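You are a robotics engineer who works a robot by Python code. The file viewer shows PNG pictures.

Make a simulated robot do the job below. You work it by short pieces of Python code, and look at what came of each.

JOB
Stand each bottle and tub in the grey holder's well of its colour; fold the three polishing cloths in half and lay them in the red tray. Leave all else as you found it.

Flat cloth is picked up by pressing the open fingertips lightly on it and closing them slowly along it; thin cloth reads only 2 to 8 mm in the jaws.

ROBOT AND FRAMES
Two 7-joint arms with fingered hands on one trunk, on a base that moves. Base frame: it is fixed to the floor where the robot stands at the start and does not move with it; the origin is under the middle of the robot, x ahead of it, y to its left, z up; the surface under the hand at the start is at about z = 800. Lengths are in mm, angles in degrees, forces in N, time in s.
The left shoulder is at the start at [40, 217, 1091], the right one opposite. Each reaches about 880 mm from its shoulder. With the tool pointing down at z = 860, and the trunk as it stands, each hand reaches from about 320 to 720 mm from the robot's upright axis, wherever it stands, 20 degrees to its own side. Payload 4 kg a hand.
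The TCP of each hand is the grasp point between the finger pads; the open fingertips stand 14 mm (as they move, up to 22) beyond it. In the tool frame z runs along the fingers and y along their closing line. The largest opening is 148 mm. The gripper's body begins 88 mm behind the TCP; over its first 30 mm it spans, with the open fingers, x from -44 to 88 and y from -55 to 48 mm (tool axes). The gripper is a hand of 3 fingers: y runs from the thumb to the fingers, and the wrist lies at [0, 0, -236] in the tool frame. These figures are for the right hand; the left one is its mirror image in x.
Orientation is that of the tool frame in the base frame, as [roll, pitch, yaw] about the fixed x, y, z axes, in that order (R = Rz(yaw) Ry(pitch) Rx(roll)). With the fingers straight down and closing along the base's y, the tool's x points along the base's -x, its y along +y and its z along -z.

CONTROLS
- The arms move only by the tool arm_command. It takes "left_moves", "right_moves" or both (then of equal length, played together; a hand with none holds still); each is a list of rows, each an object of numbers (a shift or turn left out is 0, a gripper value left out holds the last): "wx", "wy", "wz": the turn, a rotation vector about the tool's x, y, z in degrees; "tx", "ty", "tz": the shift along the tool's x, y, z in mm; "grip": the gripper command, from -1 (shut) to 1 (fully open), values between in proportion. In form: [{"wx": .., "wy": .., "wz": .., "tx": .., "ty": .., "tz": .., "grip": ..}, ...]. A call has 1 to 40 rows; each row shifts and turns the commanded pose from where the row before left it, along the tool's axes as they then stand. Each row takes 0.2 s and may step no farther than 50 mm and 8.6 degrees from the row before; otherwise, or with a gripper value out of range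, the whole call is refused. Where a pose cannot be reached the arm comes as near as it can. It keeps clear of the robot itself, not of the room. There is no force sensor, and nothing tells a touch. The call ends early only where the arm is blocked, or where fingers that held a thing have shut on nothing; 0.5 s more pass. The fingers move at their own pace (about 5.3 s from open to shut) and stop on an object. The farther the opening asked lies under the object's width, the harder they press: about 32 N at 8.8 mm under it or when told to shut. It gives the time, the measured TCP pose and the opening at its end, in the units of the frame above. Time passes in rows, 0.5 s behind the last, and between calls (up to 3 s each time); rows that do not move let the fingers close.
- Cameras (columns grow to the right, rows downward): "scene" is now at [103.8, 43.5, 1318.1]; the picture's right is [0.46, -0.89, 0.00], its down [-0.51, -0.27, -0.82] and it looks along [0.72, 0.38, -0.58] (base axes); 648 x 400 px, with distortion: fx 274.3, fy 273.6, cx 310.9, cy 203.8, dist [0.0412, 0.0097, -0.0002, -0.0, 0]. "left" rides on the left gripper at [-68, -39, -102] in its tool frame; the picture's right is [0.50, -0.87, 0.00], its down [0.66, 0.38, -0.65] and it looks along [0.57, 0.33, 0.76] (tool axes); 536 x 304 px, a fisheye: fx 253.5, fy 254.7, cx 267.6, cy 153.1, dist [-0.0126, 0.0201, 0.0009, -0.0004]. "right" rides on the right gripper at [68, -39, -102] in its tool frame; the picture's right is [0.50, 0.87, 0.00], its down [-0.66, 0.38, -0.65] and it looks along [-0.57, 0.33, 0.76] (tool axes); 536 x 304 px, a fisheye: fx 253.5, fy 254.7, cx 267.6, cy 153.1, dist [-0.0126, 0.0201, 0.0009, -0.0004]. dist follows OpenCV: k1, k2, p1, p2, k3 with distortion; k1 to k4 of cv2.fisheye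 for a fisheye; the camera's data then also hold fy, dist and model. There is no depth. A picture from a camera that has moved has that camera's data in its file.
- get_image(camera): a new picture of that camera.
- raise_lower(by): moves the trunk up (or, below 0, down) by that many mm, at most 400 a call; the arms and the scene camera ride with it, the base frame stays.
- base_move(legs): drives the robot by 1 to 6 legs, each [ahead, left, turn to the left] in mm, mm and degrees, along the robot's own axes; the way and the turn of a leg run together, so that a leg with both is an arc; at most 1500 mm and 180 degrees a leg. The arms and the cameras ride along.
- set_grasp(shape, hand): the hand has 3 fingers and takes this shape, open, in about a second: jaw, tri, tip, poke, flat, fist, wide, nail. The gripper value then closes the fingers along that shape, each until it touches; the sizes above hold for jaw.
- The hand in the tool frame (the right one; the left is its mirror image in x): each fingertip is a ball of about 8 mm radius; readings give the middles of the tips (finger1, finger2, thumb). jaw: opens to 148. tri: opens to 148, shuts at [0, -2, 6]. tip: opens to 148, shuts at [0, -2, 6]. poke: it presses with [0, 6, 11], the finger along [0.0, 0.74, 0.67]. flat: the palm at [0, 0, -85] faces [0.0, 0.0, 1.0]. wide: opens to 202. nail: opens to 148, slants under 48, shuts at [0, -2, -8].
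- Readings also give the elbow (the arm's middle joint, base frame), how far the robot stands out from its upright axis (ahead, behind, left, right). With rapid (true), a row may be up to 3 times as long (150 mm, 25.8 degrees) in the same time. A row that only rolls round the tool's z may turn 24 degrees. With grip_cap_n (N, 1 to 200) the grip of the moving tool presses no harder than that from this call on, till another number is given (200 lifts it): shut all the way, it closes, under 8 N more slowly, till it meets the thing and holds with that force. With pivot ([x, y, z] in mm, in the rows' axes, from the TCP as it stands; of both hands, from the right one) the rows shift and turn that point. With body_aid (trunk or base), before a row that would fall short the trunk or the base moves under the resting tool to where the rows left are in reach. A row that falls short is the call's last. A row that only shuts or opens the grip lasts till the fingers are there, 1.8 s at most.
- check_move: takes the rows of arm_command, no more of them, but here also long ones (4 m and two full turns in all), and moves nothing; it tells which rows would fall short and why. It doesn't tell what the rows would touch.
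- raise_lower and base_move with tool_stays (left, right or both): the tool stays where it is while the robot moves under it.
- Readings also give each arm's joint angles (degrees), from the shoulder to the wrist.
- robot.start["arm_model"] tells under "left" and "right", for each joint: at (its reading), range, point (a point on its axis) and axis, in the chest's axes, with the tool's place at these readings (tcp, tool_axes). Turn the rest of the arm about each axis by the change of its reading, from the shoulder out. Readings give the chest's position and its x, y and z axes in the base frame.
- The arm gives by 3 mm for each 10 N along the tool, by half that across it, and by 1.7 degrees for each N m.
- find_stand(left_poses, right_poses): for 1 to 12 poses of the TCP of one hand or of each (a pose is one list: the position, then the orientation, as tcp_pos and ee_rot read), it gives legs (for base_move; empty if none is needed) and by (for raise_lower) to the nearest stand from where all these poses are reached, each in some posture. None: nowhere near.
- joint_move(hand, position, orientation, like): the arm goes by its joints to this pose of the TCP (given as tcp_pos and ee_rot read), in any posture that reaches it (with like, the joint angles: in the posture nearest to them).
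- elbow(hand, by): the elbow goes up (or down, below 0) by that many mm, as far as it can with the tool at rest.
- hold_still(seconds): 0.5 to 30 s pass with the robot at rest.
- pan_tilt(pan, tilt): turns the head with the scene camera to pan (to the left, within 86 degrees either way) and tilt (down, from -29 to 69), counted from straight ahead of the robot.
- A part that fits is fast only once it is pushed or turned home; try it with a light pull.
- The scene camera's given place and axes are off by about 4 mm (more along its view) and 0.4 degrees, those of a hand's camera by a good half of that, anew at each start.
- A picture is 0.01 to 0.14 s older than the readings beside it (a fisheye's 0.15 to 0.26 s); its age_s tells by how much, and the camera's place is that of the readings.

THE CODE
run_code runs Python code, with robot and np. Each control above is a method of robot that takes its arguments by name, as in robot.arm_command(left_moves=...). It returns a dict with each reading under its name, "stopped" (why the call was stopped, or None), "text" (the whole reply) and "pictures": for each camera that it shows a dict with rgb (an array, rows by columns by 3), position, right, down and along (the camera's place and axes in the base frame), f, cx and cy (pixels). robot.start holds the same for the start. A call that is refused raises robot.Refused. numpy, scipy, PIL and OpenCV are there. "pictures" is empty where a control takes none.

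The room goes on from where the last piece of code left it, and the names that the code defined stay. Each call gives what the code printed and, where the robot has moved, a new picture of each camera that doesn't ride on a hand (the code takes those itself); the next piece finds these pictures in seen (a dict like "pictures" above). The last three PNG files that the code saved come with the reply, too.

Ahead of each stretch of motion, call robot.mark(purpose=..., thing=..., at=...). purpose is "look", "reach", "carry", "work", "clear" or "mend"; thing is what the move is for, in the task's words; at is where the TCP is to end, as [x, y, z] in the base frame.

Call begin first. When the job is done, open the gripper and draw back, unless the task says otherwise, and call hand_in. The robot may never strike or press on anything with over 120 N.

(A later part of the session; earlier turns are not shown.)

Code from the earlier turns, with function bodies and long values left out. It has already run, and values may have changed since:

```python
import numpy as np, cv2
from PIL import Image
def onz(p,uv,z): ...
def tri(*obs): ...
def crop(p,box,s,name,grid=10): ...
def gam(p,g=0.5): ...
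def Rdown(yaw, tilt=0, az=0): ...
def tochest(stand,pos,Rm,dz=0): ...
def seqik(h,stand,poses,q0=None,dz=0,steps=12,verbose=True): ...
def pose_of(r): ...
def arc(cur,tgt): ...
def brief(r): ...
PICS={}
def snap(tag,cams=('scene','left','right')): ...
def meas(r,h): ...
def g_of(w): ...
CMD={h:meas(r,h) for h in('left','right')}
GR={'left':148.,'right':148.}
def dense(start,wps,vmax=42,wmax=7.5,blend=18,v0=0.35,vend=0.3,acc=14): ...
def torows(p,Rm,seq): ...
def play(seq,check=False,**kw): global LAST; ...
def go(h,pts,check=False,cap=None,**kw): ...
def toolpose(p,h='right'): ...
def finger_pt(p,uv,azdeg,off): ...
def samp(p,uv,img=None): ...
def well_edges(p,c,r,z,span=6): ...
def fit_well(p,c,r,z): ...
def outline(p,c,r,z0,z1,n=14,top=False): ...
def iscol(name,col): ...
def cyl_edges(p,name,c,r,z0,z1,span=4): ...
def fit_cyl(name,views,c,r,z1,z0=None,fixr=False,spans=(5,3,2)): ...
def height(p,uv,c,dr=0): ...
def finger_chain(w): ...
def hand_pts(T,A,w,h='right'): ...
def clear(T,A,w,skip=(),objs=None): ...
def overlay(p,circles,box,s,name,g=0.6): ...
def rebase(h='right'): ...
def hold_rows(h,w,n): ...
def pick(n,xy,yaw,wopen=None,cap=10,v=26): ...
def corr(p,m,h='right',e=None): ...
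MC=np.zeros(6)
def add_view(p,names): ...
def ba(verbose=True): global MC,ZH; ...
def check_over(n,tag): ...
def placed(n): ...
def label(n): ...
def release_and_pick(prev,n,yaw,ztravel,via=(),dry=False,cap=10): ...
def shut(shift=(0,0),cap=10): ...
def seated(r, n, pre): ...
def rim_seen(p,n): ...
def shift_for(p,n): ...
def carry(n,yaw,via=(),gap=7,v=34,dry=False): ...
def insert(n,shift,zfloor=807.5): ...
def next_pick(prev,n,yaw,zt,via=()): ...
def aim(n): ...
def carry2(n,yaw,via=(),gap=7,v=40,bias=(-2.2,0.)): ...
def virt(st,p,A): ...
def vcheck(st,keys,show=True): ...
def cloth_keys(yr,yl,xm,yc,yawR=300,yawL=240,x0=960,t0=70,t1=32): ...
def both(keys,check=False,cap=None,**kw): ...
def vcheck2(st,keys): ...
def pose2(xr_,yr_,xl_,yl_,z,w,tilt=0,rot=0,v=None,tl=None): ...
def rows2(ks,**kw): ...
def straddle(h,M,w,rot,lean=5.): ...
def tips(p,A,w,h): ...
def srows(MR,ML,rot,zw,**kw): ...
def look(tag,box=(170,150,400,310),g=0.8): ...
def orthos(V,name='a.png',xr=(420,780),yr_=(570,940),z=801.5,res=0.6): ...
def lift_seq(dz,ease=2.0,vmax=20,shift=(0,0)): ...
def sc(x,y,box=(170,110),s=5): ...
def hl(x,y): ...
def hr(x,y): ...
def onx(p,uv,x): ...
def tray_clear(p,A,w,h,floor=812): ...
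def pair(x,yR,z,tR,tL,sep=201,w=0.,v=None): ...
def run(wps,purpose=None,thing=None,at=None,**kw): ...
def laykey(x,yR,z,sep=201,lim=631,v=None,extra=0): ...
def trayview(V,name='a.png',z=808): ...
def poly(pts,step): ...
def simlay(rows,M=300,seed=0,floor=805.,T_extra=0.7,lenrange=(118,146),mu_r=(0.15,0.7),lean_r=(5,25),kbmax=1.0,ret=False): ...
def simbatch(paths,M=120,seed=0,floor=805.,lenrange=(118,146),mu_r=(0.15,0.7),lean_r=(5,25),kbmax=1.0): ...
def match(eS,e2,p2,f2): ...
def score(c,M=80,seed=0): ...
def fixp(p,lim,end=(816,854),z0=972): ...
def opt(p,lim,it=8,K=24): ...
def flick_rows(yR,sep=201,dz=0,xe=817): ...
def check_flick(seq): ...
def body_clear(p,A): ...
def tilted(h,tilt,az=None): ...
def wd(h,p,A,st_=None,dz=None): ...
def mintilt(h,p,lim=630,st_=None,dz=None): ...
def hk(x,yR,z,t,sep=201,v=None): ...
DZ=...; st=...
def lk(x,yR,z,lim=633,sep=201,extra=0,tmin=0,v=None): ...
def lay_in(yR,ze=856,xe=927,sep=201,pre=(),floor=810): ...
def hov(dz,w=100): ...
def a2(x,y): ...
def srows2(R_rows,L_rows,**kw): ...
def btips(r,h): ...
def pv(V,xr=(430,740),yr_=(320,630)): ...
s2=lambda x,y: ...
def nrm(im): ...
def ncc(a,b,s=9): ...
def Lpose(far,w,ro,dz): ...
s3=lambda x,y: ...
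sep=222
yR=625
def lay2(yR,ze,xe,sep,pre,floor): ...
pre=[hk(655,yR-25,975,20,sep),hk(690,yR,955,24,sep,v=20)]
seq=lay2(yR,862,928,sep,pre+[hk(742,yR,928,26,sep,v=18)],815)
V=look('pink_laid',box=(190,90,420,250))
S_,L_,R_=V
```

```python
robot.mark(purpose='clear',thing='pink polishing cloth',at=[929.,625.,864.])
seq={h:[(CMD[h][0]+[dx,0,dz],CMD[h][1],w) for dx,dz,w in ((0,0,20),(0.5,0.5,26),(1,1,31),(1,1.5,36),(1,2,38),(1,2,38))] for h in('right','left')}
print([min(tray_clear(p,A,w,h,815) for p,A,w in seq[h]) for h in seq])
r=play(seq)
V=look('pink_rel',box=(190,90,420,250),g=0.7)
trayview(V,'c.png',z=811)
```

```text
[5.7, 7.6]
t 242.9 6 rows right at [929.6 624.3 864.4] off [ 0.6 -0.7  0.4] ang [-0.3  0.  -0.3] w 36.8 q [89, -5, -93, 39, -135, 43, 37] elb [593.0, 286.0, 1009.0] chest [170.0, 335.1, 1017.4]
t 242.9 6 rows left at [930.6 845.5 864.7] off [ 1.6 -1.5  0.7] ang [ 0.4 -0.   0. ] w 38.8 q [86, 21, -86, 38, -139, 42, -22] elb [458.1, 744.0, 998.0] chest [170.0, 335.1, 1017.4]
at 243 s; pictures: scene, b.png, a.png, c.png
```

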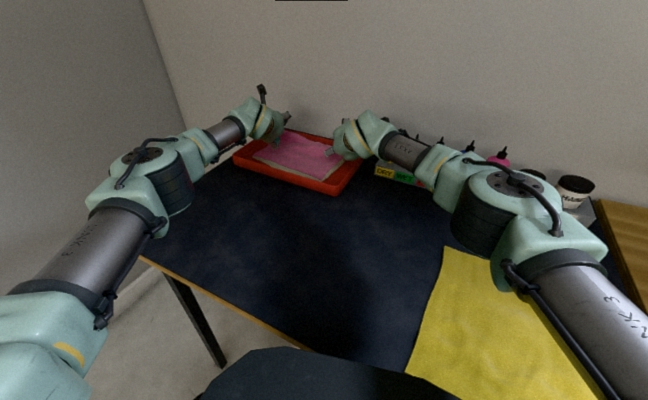

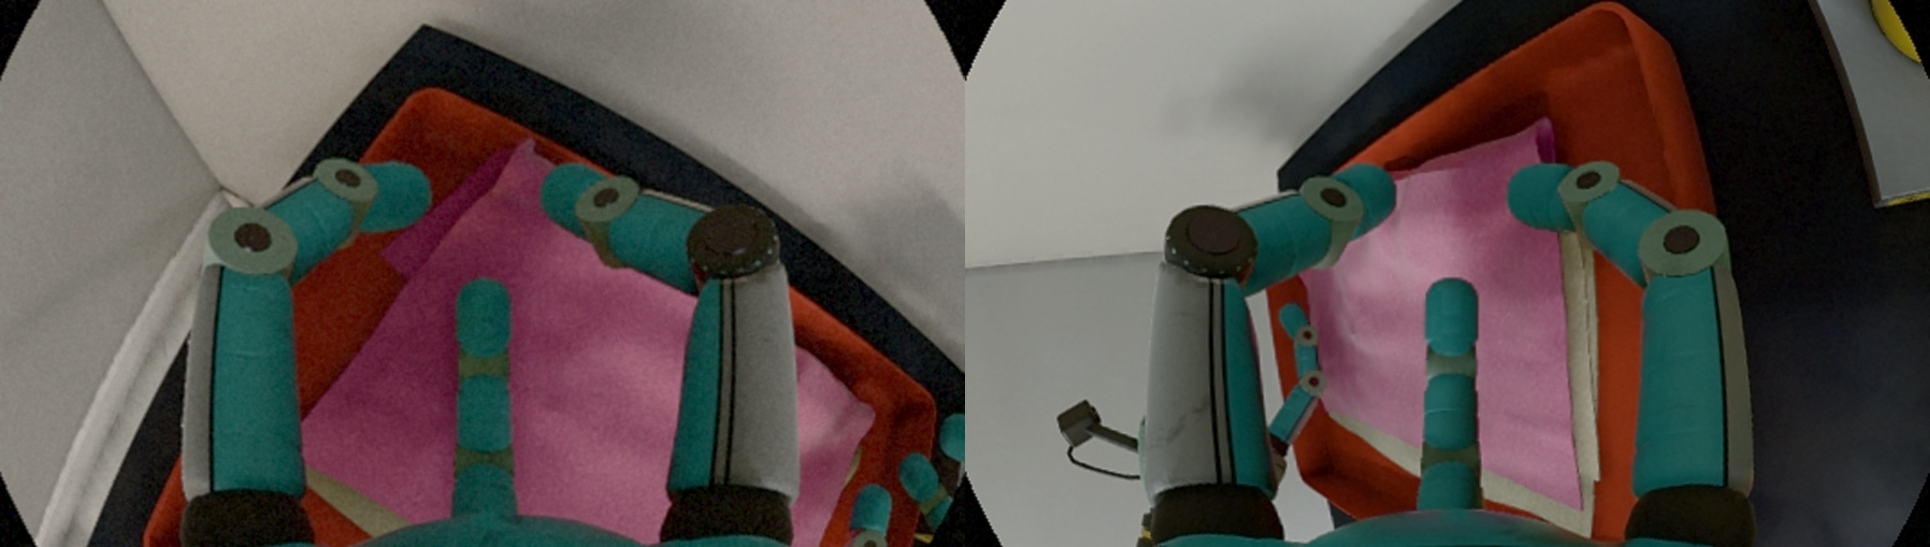

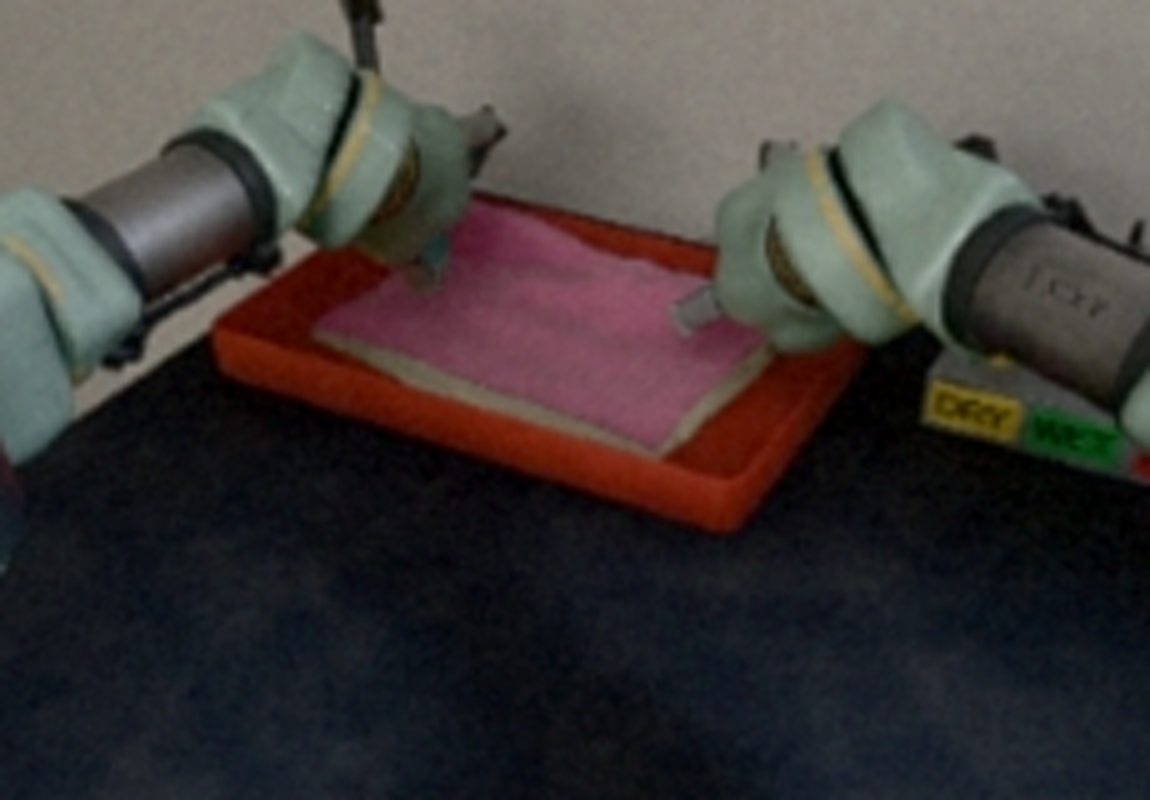

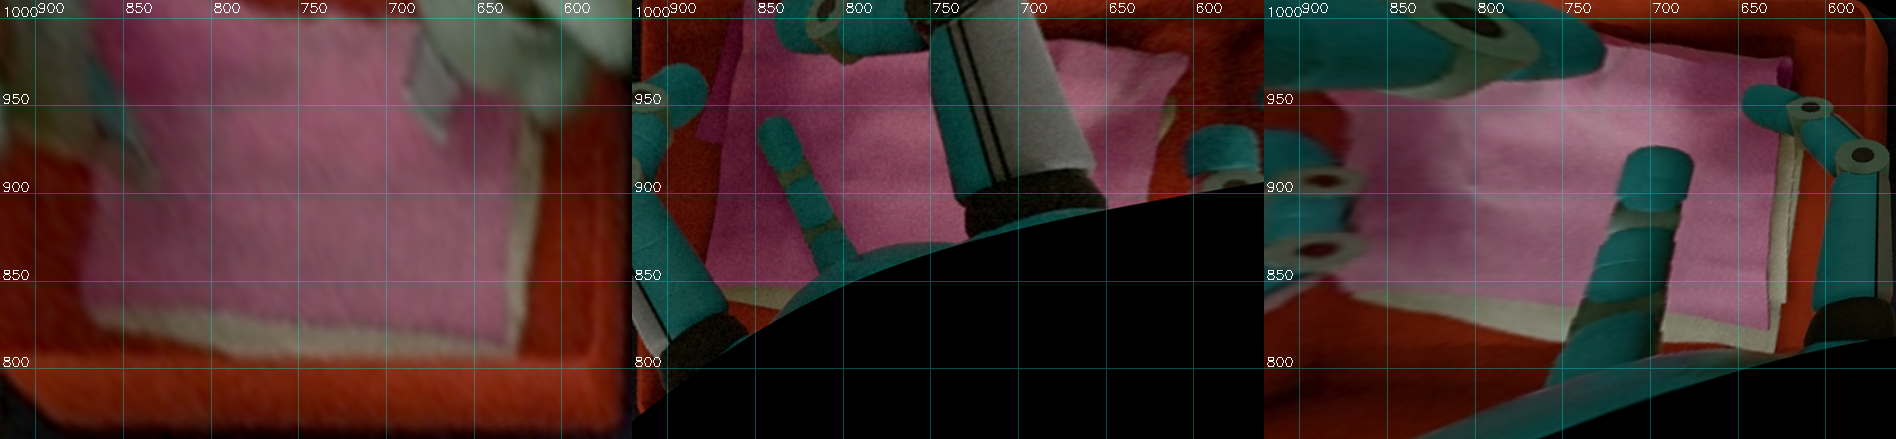

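```python
S_,L_,R_=V;Rc=corr(R_,MC)
crop(gam(L_,0.5),(170,60,340,230),7,'a.png',10)
crop(gam(R_,0.55),(170,50,370,290),5,'b.png',10)
crop(gam(S_,0.6),(245,115,355,190),12,'c.png',10)
for uv in [(293.5,77.5),(213.5,141),(224,153),(168,232),(172,260)]:
    print(uv,[onz(L_,np.array(uv,float),z).round(0).tolist() for z in (808,820,835)])
```

```text
(293.5, 77.5) [[1016.0, 854.0, 808.0], [1007.0, 853.0, 820.0], [995.0, 852.0, 835.0]]
(213.5, 141) [[934.0, 883.0, 808.0], [930.0, 880.0, 820.0], [925.0, 876.0, 835.0]]
(224, 153) [[929.0, 872.0, 808.0], [926.0, 870.0, 820.0], [922.0, 867.0, 835.0]]
(168, 232) [[861.0, 880.0, 808.0], [862.0, 877.0, 820.0], [864.0, 873.0, 835.0]]
(172, 260) [[845.0, 868.0, 808.0], [847.0, 866.0, 820.0], [850.0, 864.0, 835.0]]
at 243 s; pictures: a.png, b.png, c.png
```

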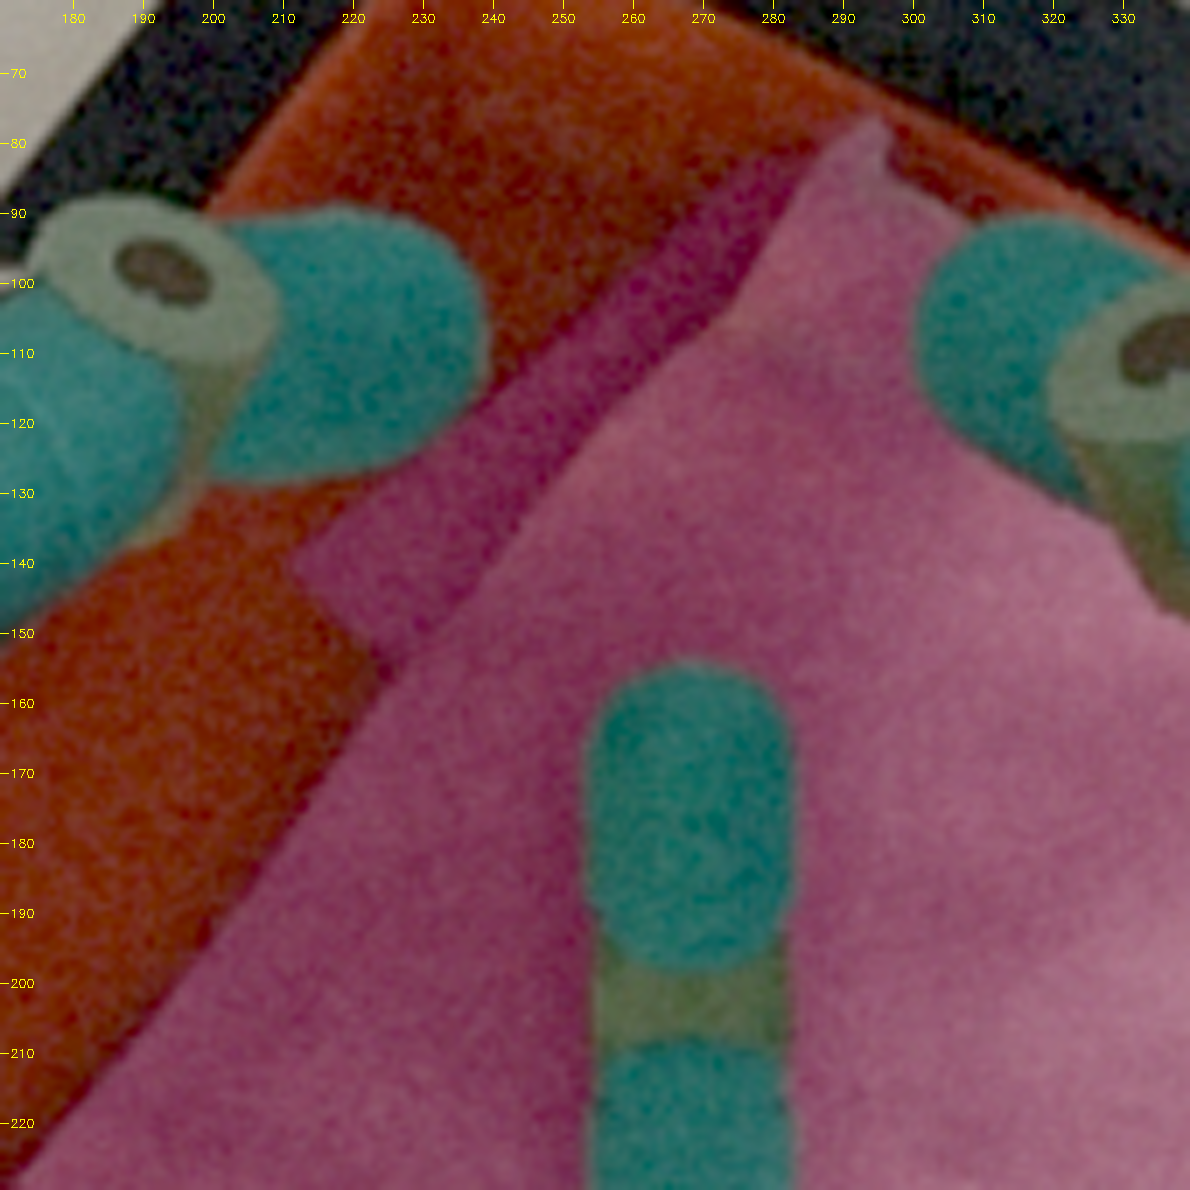

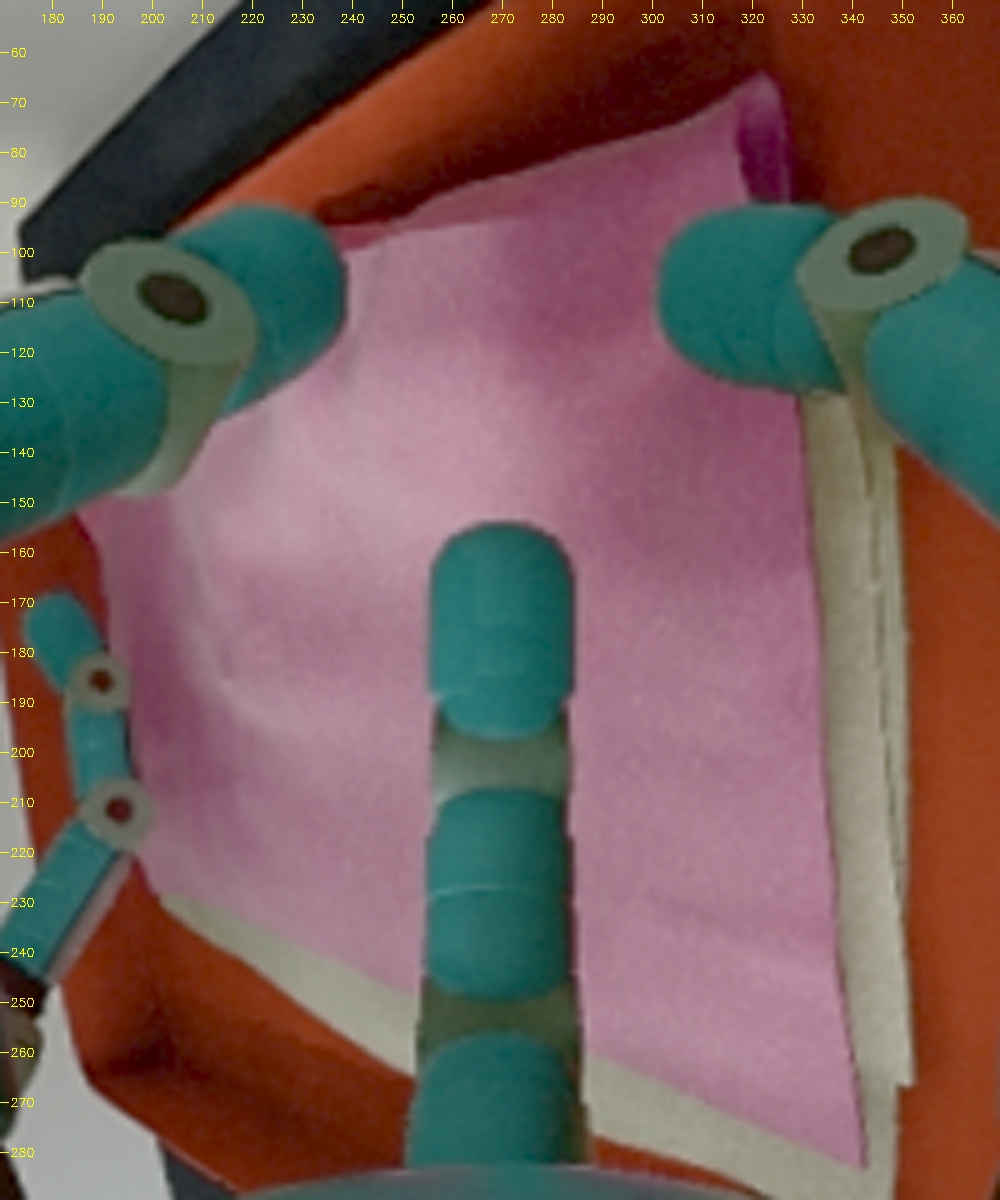

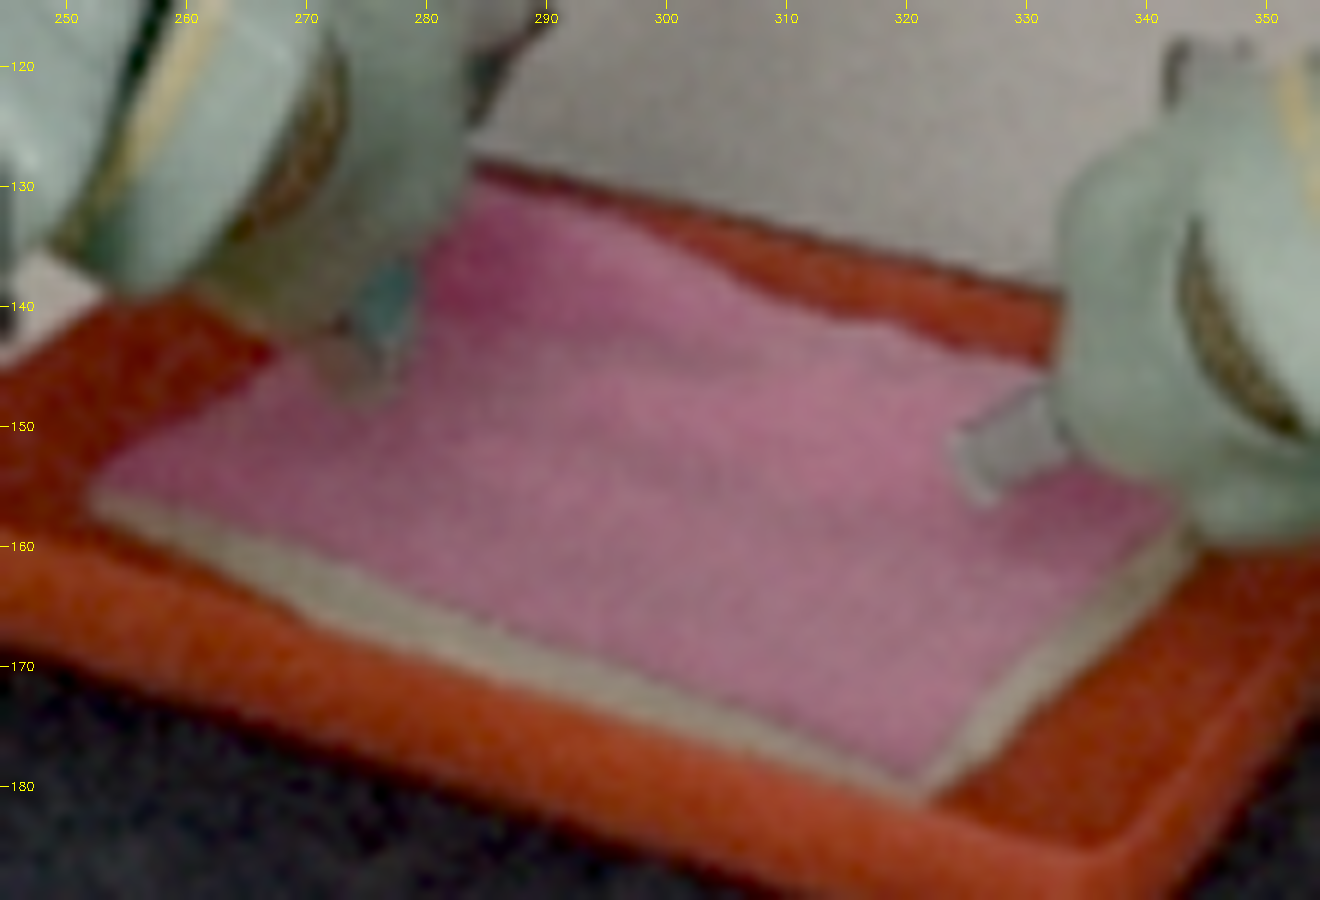

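```python
print(st,DZ)
for w in (0,30,60,100,148): print(w,finger_chain(w).round(0).tolist())
print({k:v for k,v in robot.start.items() if k not in('pictures','text','arm_model')})
print([ (j['range']) for j in robot.start['arm_model']['left']['joints']] if 'joints' in robot.start['arm_model']['left'] else robot.start['arm_model']['left'])
```

```text
(np.float64(163.7), np.float64(329.9), np.float64(15.0)) -69.89999999999998
0 [[36.0, -90.0], [52.0, -38.0], [29.0, -11.0], [8.0, 6.0]]
30 [[36.0, -90.0], [59.0, -42.0], [41.0, -12.0], [23.0, 6.0]]
60 [[36.0, -90.0], [63.0, -45.0], [53.0, -15.0], [38.0, 6.0]]
100 [[36.0, -90.0], [66.0, -48.0], [67.0, -17.0], [58.0, 6.0]]
148 [[36.0, -90.0], [67.0, -49.0], [78.0, -19.0], [82.0, 6.0]]
{'stopped': None, 'clock': 0.0, 'left_tcp_pos': [342.7, 394.0, 1060.8], 'left_ee_rot': [-179.9, -0.1, 180.0], 'left_grip_width': 148.0, 'left_shape': 'jaw', 'left_fingertips': [[-71.0, 40.6, 6.1], [71.6, 40.7, 6.7], [0.6, -82.4, 5.5]], 'left_joint angles': [-2.3, 130.5, 10.4, 114.8, -78.9, 95.0, -92.9], 'left_elbow': [79.0, 491.0, 1331.0], 'right_tcp_pos': [379.4, 51.2, 1020.3], 'right_ee_rot': [-180.0, -0.1, -179.9], 'right_grip_width': 148.0, 'right_shape': 'jaw', 'right_fingertips': [[71.0, 41.3, 6.1], [-70.8, 40.2, 6.3], [0.5, -81.7, 5.7]], 'right_joint angles': [103.7, 5.1, -74.5, 101.3, -119.7, 129.6, 143.2], 'right_elbow': [394.0, -220.0, 1186.0], 'trunk travel left (down, up)': [-261.0, 244.0], 'robot x, y, heading': [-1.2, 0.3, -0.2], 'stands out': [470.0, 280.0, 570.0, 280.0], 'chest position': [3.9, 2.0, 1090.6], 'chest axes': [[1.0, 0.0, -0.0036], [0.0, 1.0, -0.0018], [0.0036, 0.0018, 1.0]], 'head pan, tilt': [27.4, 35.0]}
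{'at': [-2.28, 130.46, 10.38, 114.83, -78.86, 94.98, -92.93], 'range': [[-66.0, 170.0], [-23.0, 147.0], [-147.0, 147.0], [2.0, 144.0], [-164.0, 164.0], [-164.0, 164.0], [-172.0, 172.0]], 'point': [[36.1, 144.4, 1.2], [36.1, 214.6, 1.3], [38.7, 297.8, 72.6], [74.4, 488.5, 241.8], [166.3, 469.9, 244.7], [333.8, 389.6, 210.5], [334.1, 389.7, 155.5]], 'axis': [[0.0, -1.0, -0.0018], [0.9993, 0.0001, -0.0363], [-0.0235, -0.7596, -0.6499], [0.153, 0.6397, -0.7532], [-0.8868, 0.4253, 0.1811], [-0.0473, 0.8637, 0.5018], [-0.0055, -0.0022, 1.0]], 'slides': [False, False, False, False, False, False, False], 'tcp': [335.1, 390.1, -25.2], 'tool_axes': [[-1.0, -0.0003, -0.0055], [-0.0003, 1.0, 0.0022], [0.0055, 0.0022, -1.0]]}
at 243 s; pictures: none, as the robot has not moved
```

```python
wps=[pair(922,624,895,56,58,226,40.,v=22),pair(880,630,935,52,56,235,40.)]
seq=dense({h:(*CMD[h],GR[h]) for h in('right','left')},wps,vmax=28,wmax=6,blend=12,acc=8)
print([min(tray_clear(p,A,w,h,818) for p,A,w in seq[h]) for h in seq],min(clear(p,A,w) for p,A,w in seq['right']))
c=play(seq,check=True)
if 'every row is in reach' in c['text']:
    robot.mark(purpose='clear',thing='pink polishing cloth',at=[880.,630.,935.])
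    r=play(seq)
    V=look('pink_top',box=(190,90,420,250),g=0.65)
    trayview(V,'c.png',z=812)
```

```text
[12.5, 11.7] (38, 'yellow')
7 rows; every row is in reach
left fingertips at the last pose, as now bent (base frame): [[882.0, 890.0, 940.0], [874.0, 856.0, 910.0], [902.0, 849.0, 946.0]]
right fingertips at the last pose, as now bent (base frame): [[888.0, 609.0, 919.0], [864.0, 648.0, 922.0], [899.0, 640.0, 953.0]]
t 245.6 7 rows right at [880.7 629.4 935.4] off [ 0.7 -0.6  0.4] ang [ 0.1 -0.  -0. ] w 38.1 q [99, -3, -94, 50, -130, 60, 35] elb [593.0, 275.0, 1072.0] chest [169.8, 335.3, 1017.4]
t 245.6 7 rows left at [881.7 862.8 935.9] off [ 1.7 -2.2  0.9] ang [ 0.2 -0.  -0.1] w 39.5 q [95, 32, -89, 56, -138, 56, -24] elb [415.0, 800.0, 1045.0] chest [169.8, 335.3, 1017.4]
at 246 s; pictures: scene, b.png, a.png, c.png
```

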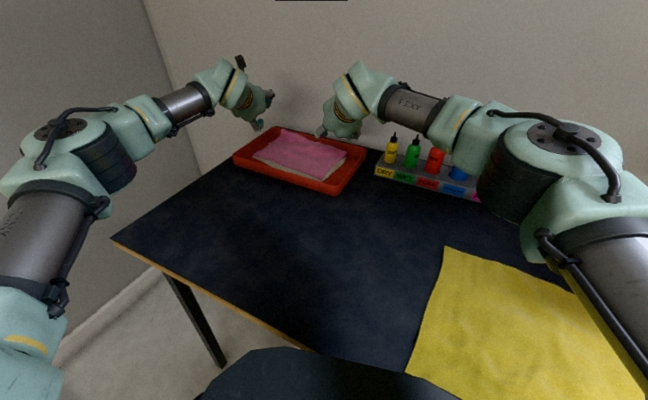

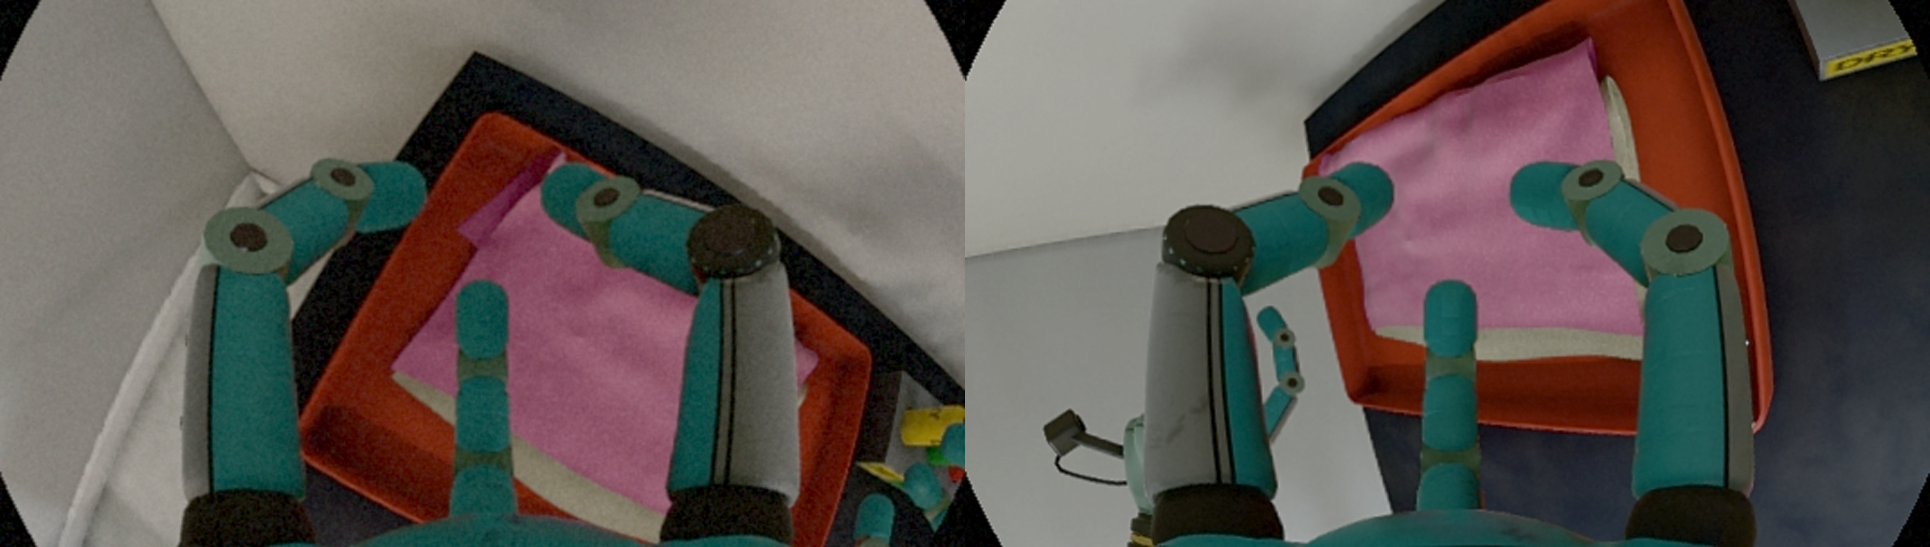

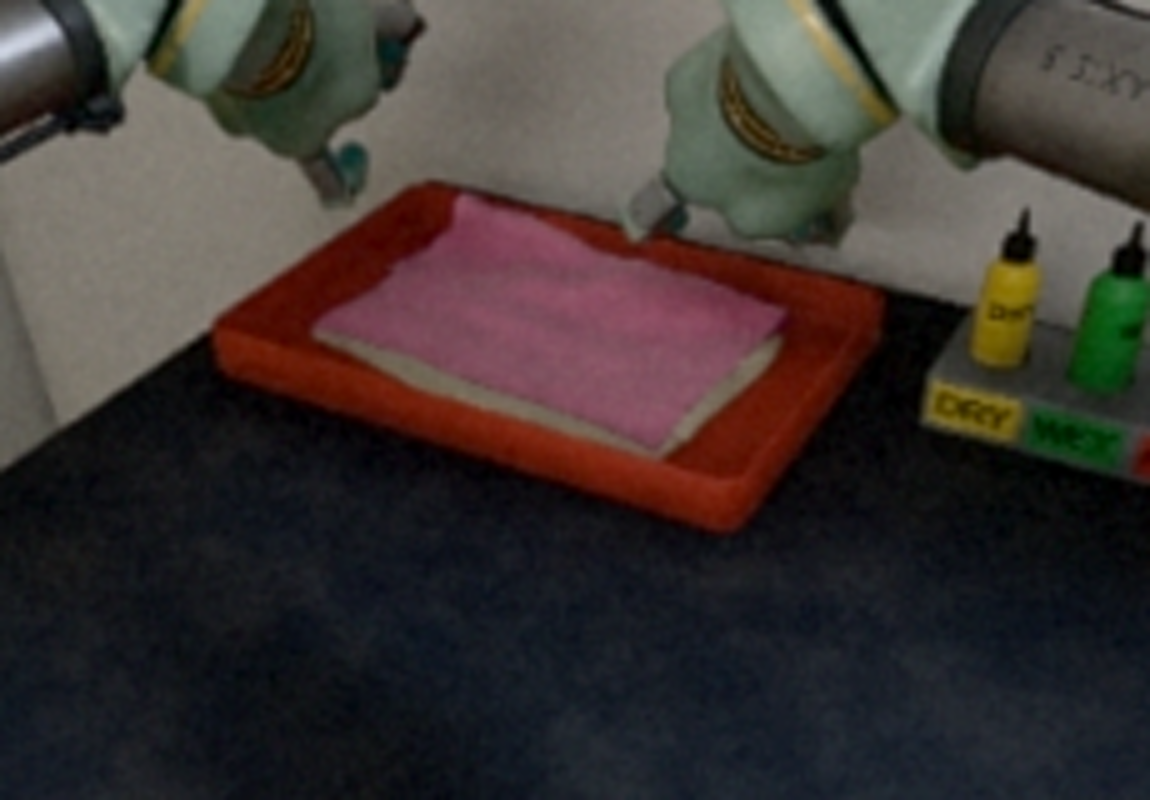

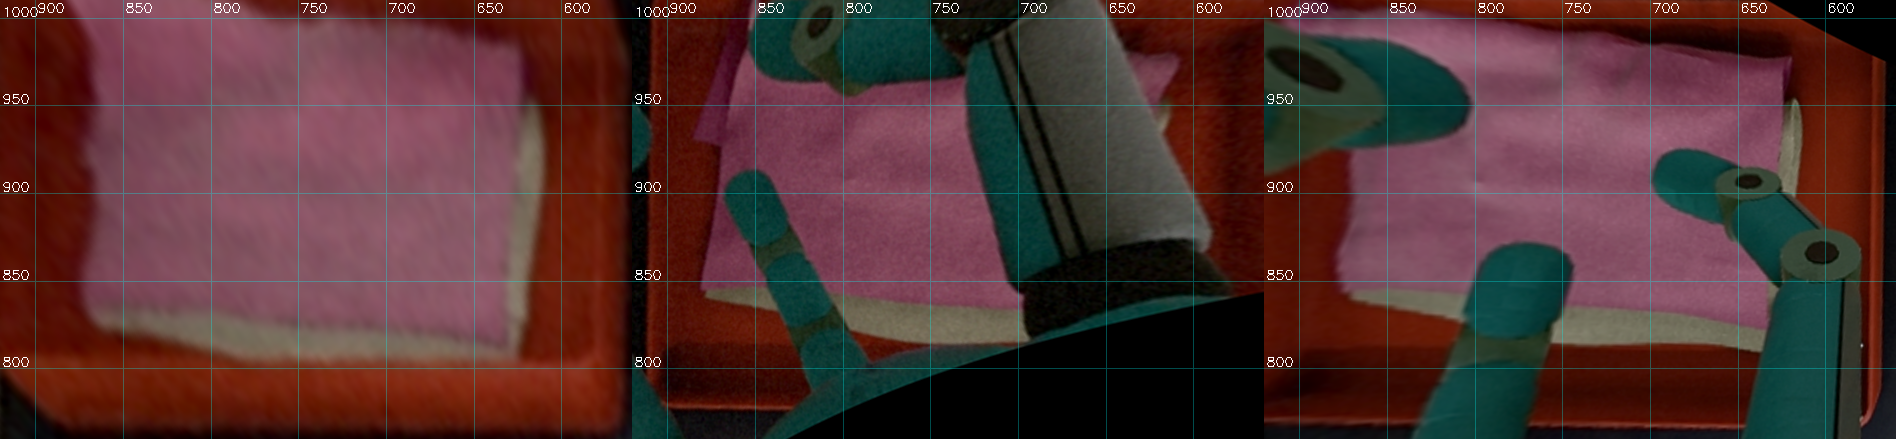

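```python
S_,L_,R_=V;Rc=corr(R_,MC);Lp=PICS['pink_rel_left'];Rp=corr(PICS['pink_rel_right'],MC)
s4=lambda x,y: sc(x,y,(190,90),5)
print('apex L',tri((L_,hl(564,153)),(Lp,(293.5,77.5)),(S_,s4(461,194)),(Rc,hr(1324,155))))
print('lower corner L',tri((L_,hl(458,231)),(Lp,(212,141.5))), onz(L_,hl(458,231),806))
print('top corner L',tri((L_,hl(391,367)),(S_,s4(311,331)),(Rc,hr(1371,323))))
print('top corner R',tri((Rp,(342,283)),(S_,s4(655,449))))
print('apex R',tri((Rc,hr(1590,38)),(Rp,(323,64)),(L_,hl(817,358))))
crop(gam(L_,0.5),(200,50,340,250),6,'a.png',10)
crop(gam(R_,0.55),(180,0,400,220),5,'b.png',10)
```

```text
apex L (array([992.2, 853.4, 837.2]), [[-3.2, 0.2], [-3.3, 0.2], [2.3, -0.6], [-0.3, 1.7]])
lower corner L (array([934.2, 885.2, 802.6]), [[0.0, -0.0], [0.0, 0.1]]) [932.84257556 884.7898647  806.        ]
top corner L (array([846.6, 883.2, 802.2]), [[-0.8, -1.4], [0.1, -0.9], [2.2, 1.0]])
top corner R (array([819.8, 635.4, 807.2]), [[0.6, -0.0], [-0.1, -0.1]])
apex R (array([974.1, 616. , 818.3]), [[1.3, -0.4], [-1.1, 1.5], [0.1, -0.6]])
at 246 s; pictures: a.png, b.png
```

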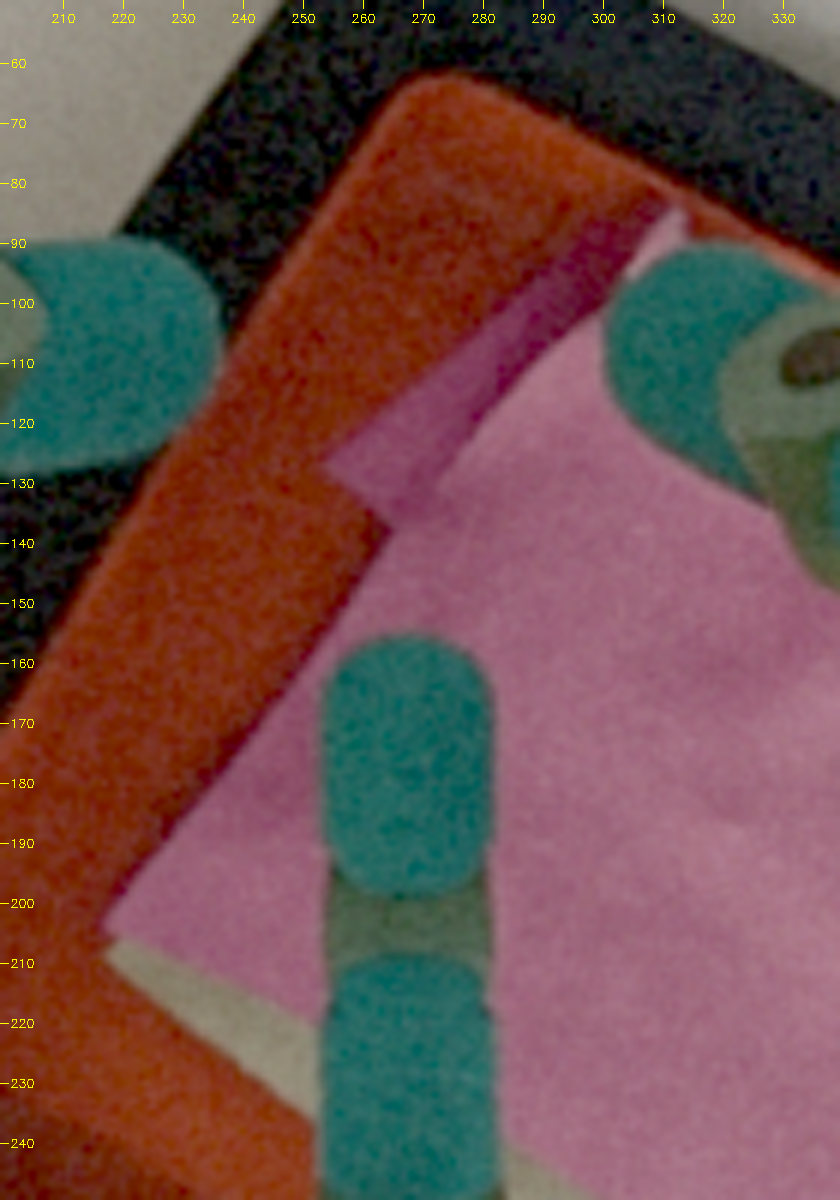

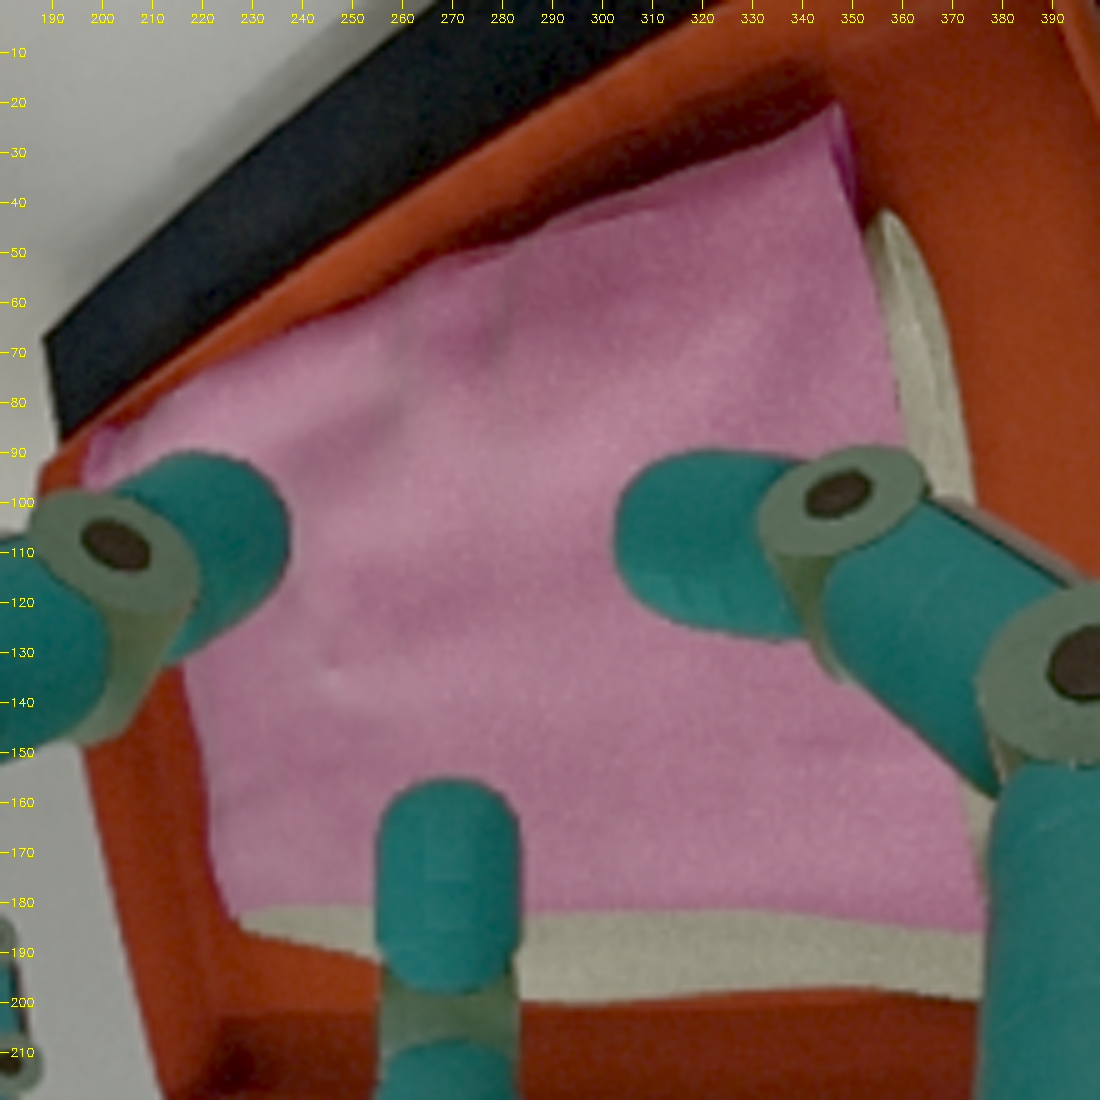

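```python
print([k for k in PICS if not k.startswith('pink') and not k.startswith('beige')])
def up(p,s=2.0,g=0.7): return cv2.resize(gam(p,g)['rgb'],None,fx=s,fy=s,interpolation=cv2.INTER_CUBIC)
Image.fromarray(np.vstack([np.hstack([up(PICS['pink_hang_left'],1.8),up(PICS['pink_h9_right'],1.8)]),np.hstack([up(PICS['beige_hang_left'],1.8),up(PICS['beige_hang_right'],1.8)])])).save('a.png')
Image.fromarray(np.hstack([up(robot.start['pictures']['scene'],1.5),up(PICS['st2_scene'],1.5)])).save('b.png')
ks=[k for k in robot.start['pictures'] if k!='scene']
if ks: Image.fromarray(np.hstack([up(robot.start['pictures'][k],1.8) for k in ks])).save('c.png')
```

```text
['mid_scene', 'mid_left', 'mid_right', 'st1_scene', 'st1_left', 'st1_right', 'a1_scene', 'a1_right', 'white_hover_scene', 'white_hover_right', 'white_grip_right', 'white_over_right', 'white_in_right', 'orange_pre_right', 'orange_over_right', 'orange_in_right', 'blue_pre_right', 'blue_over_right', 'blue_in_right', 'red_pre_right', 'red_over_right', 'red_in_right', 'green_pre_right', 'green_over_right', 'green_in_right', 'yellow_pre_right', 'yellow_over_right', 'yellow_in_right', 'bottles_done_scene', 'st2_scene', 'st2_left', 'st2_right', 'pre_rel_scene', 'pre_rel_left', 'pre_rel_right', 'rel1_scene', 'rel1_left', 'rel1_right']
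at 246 s; pictures: a.png, b.png, c.png
```

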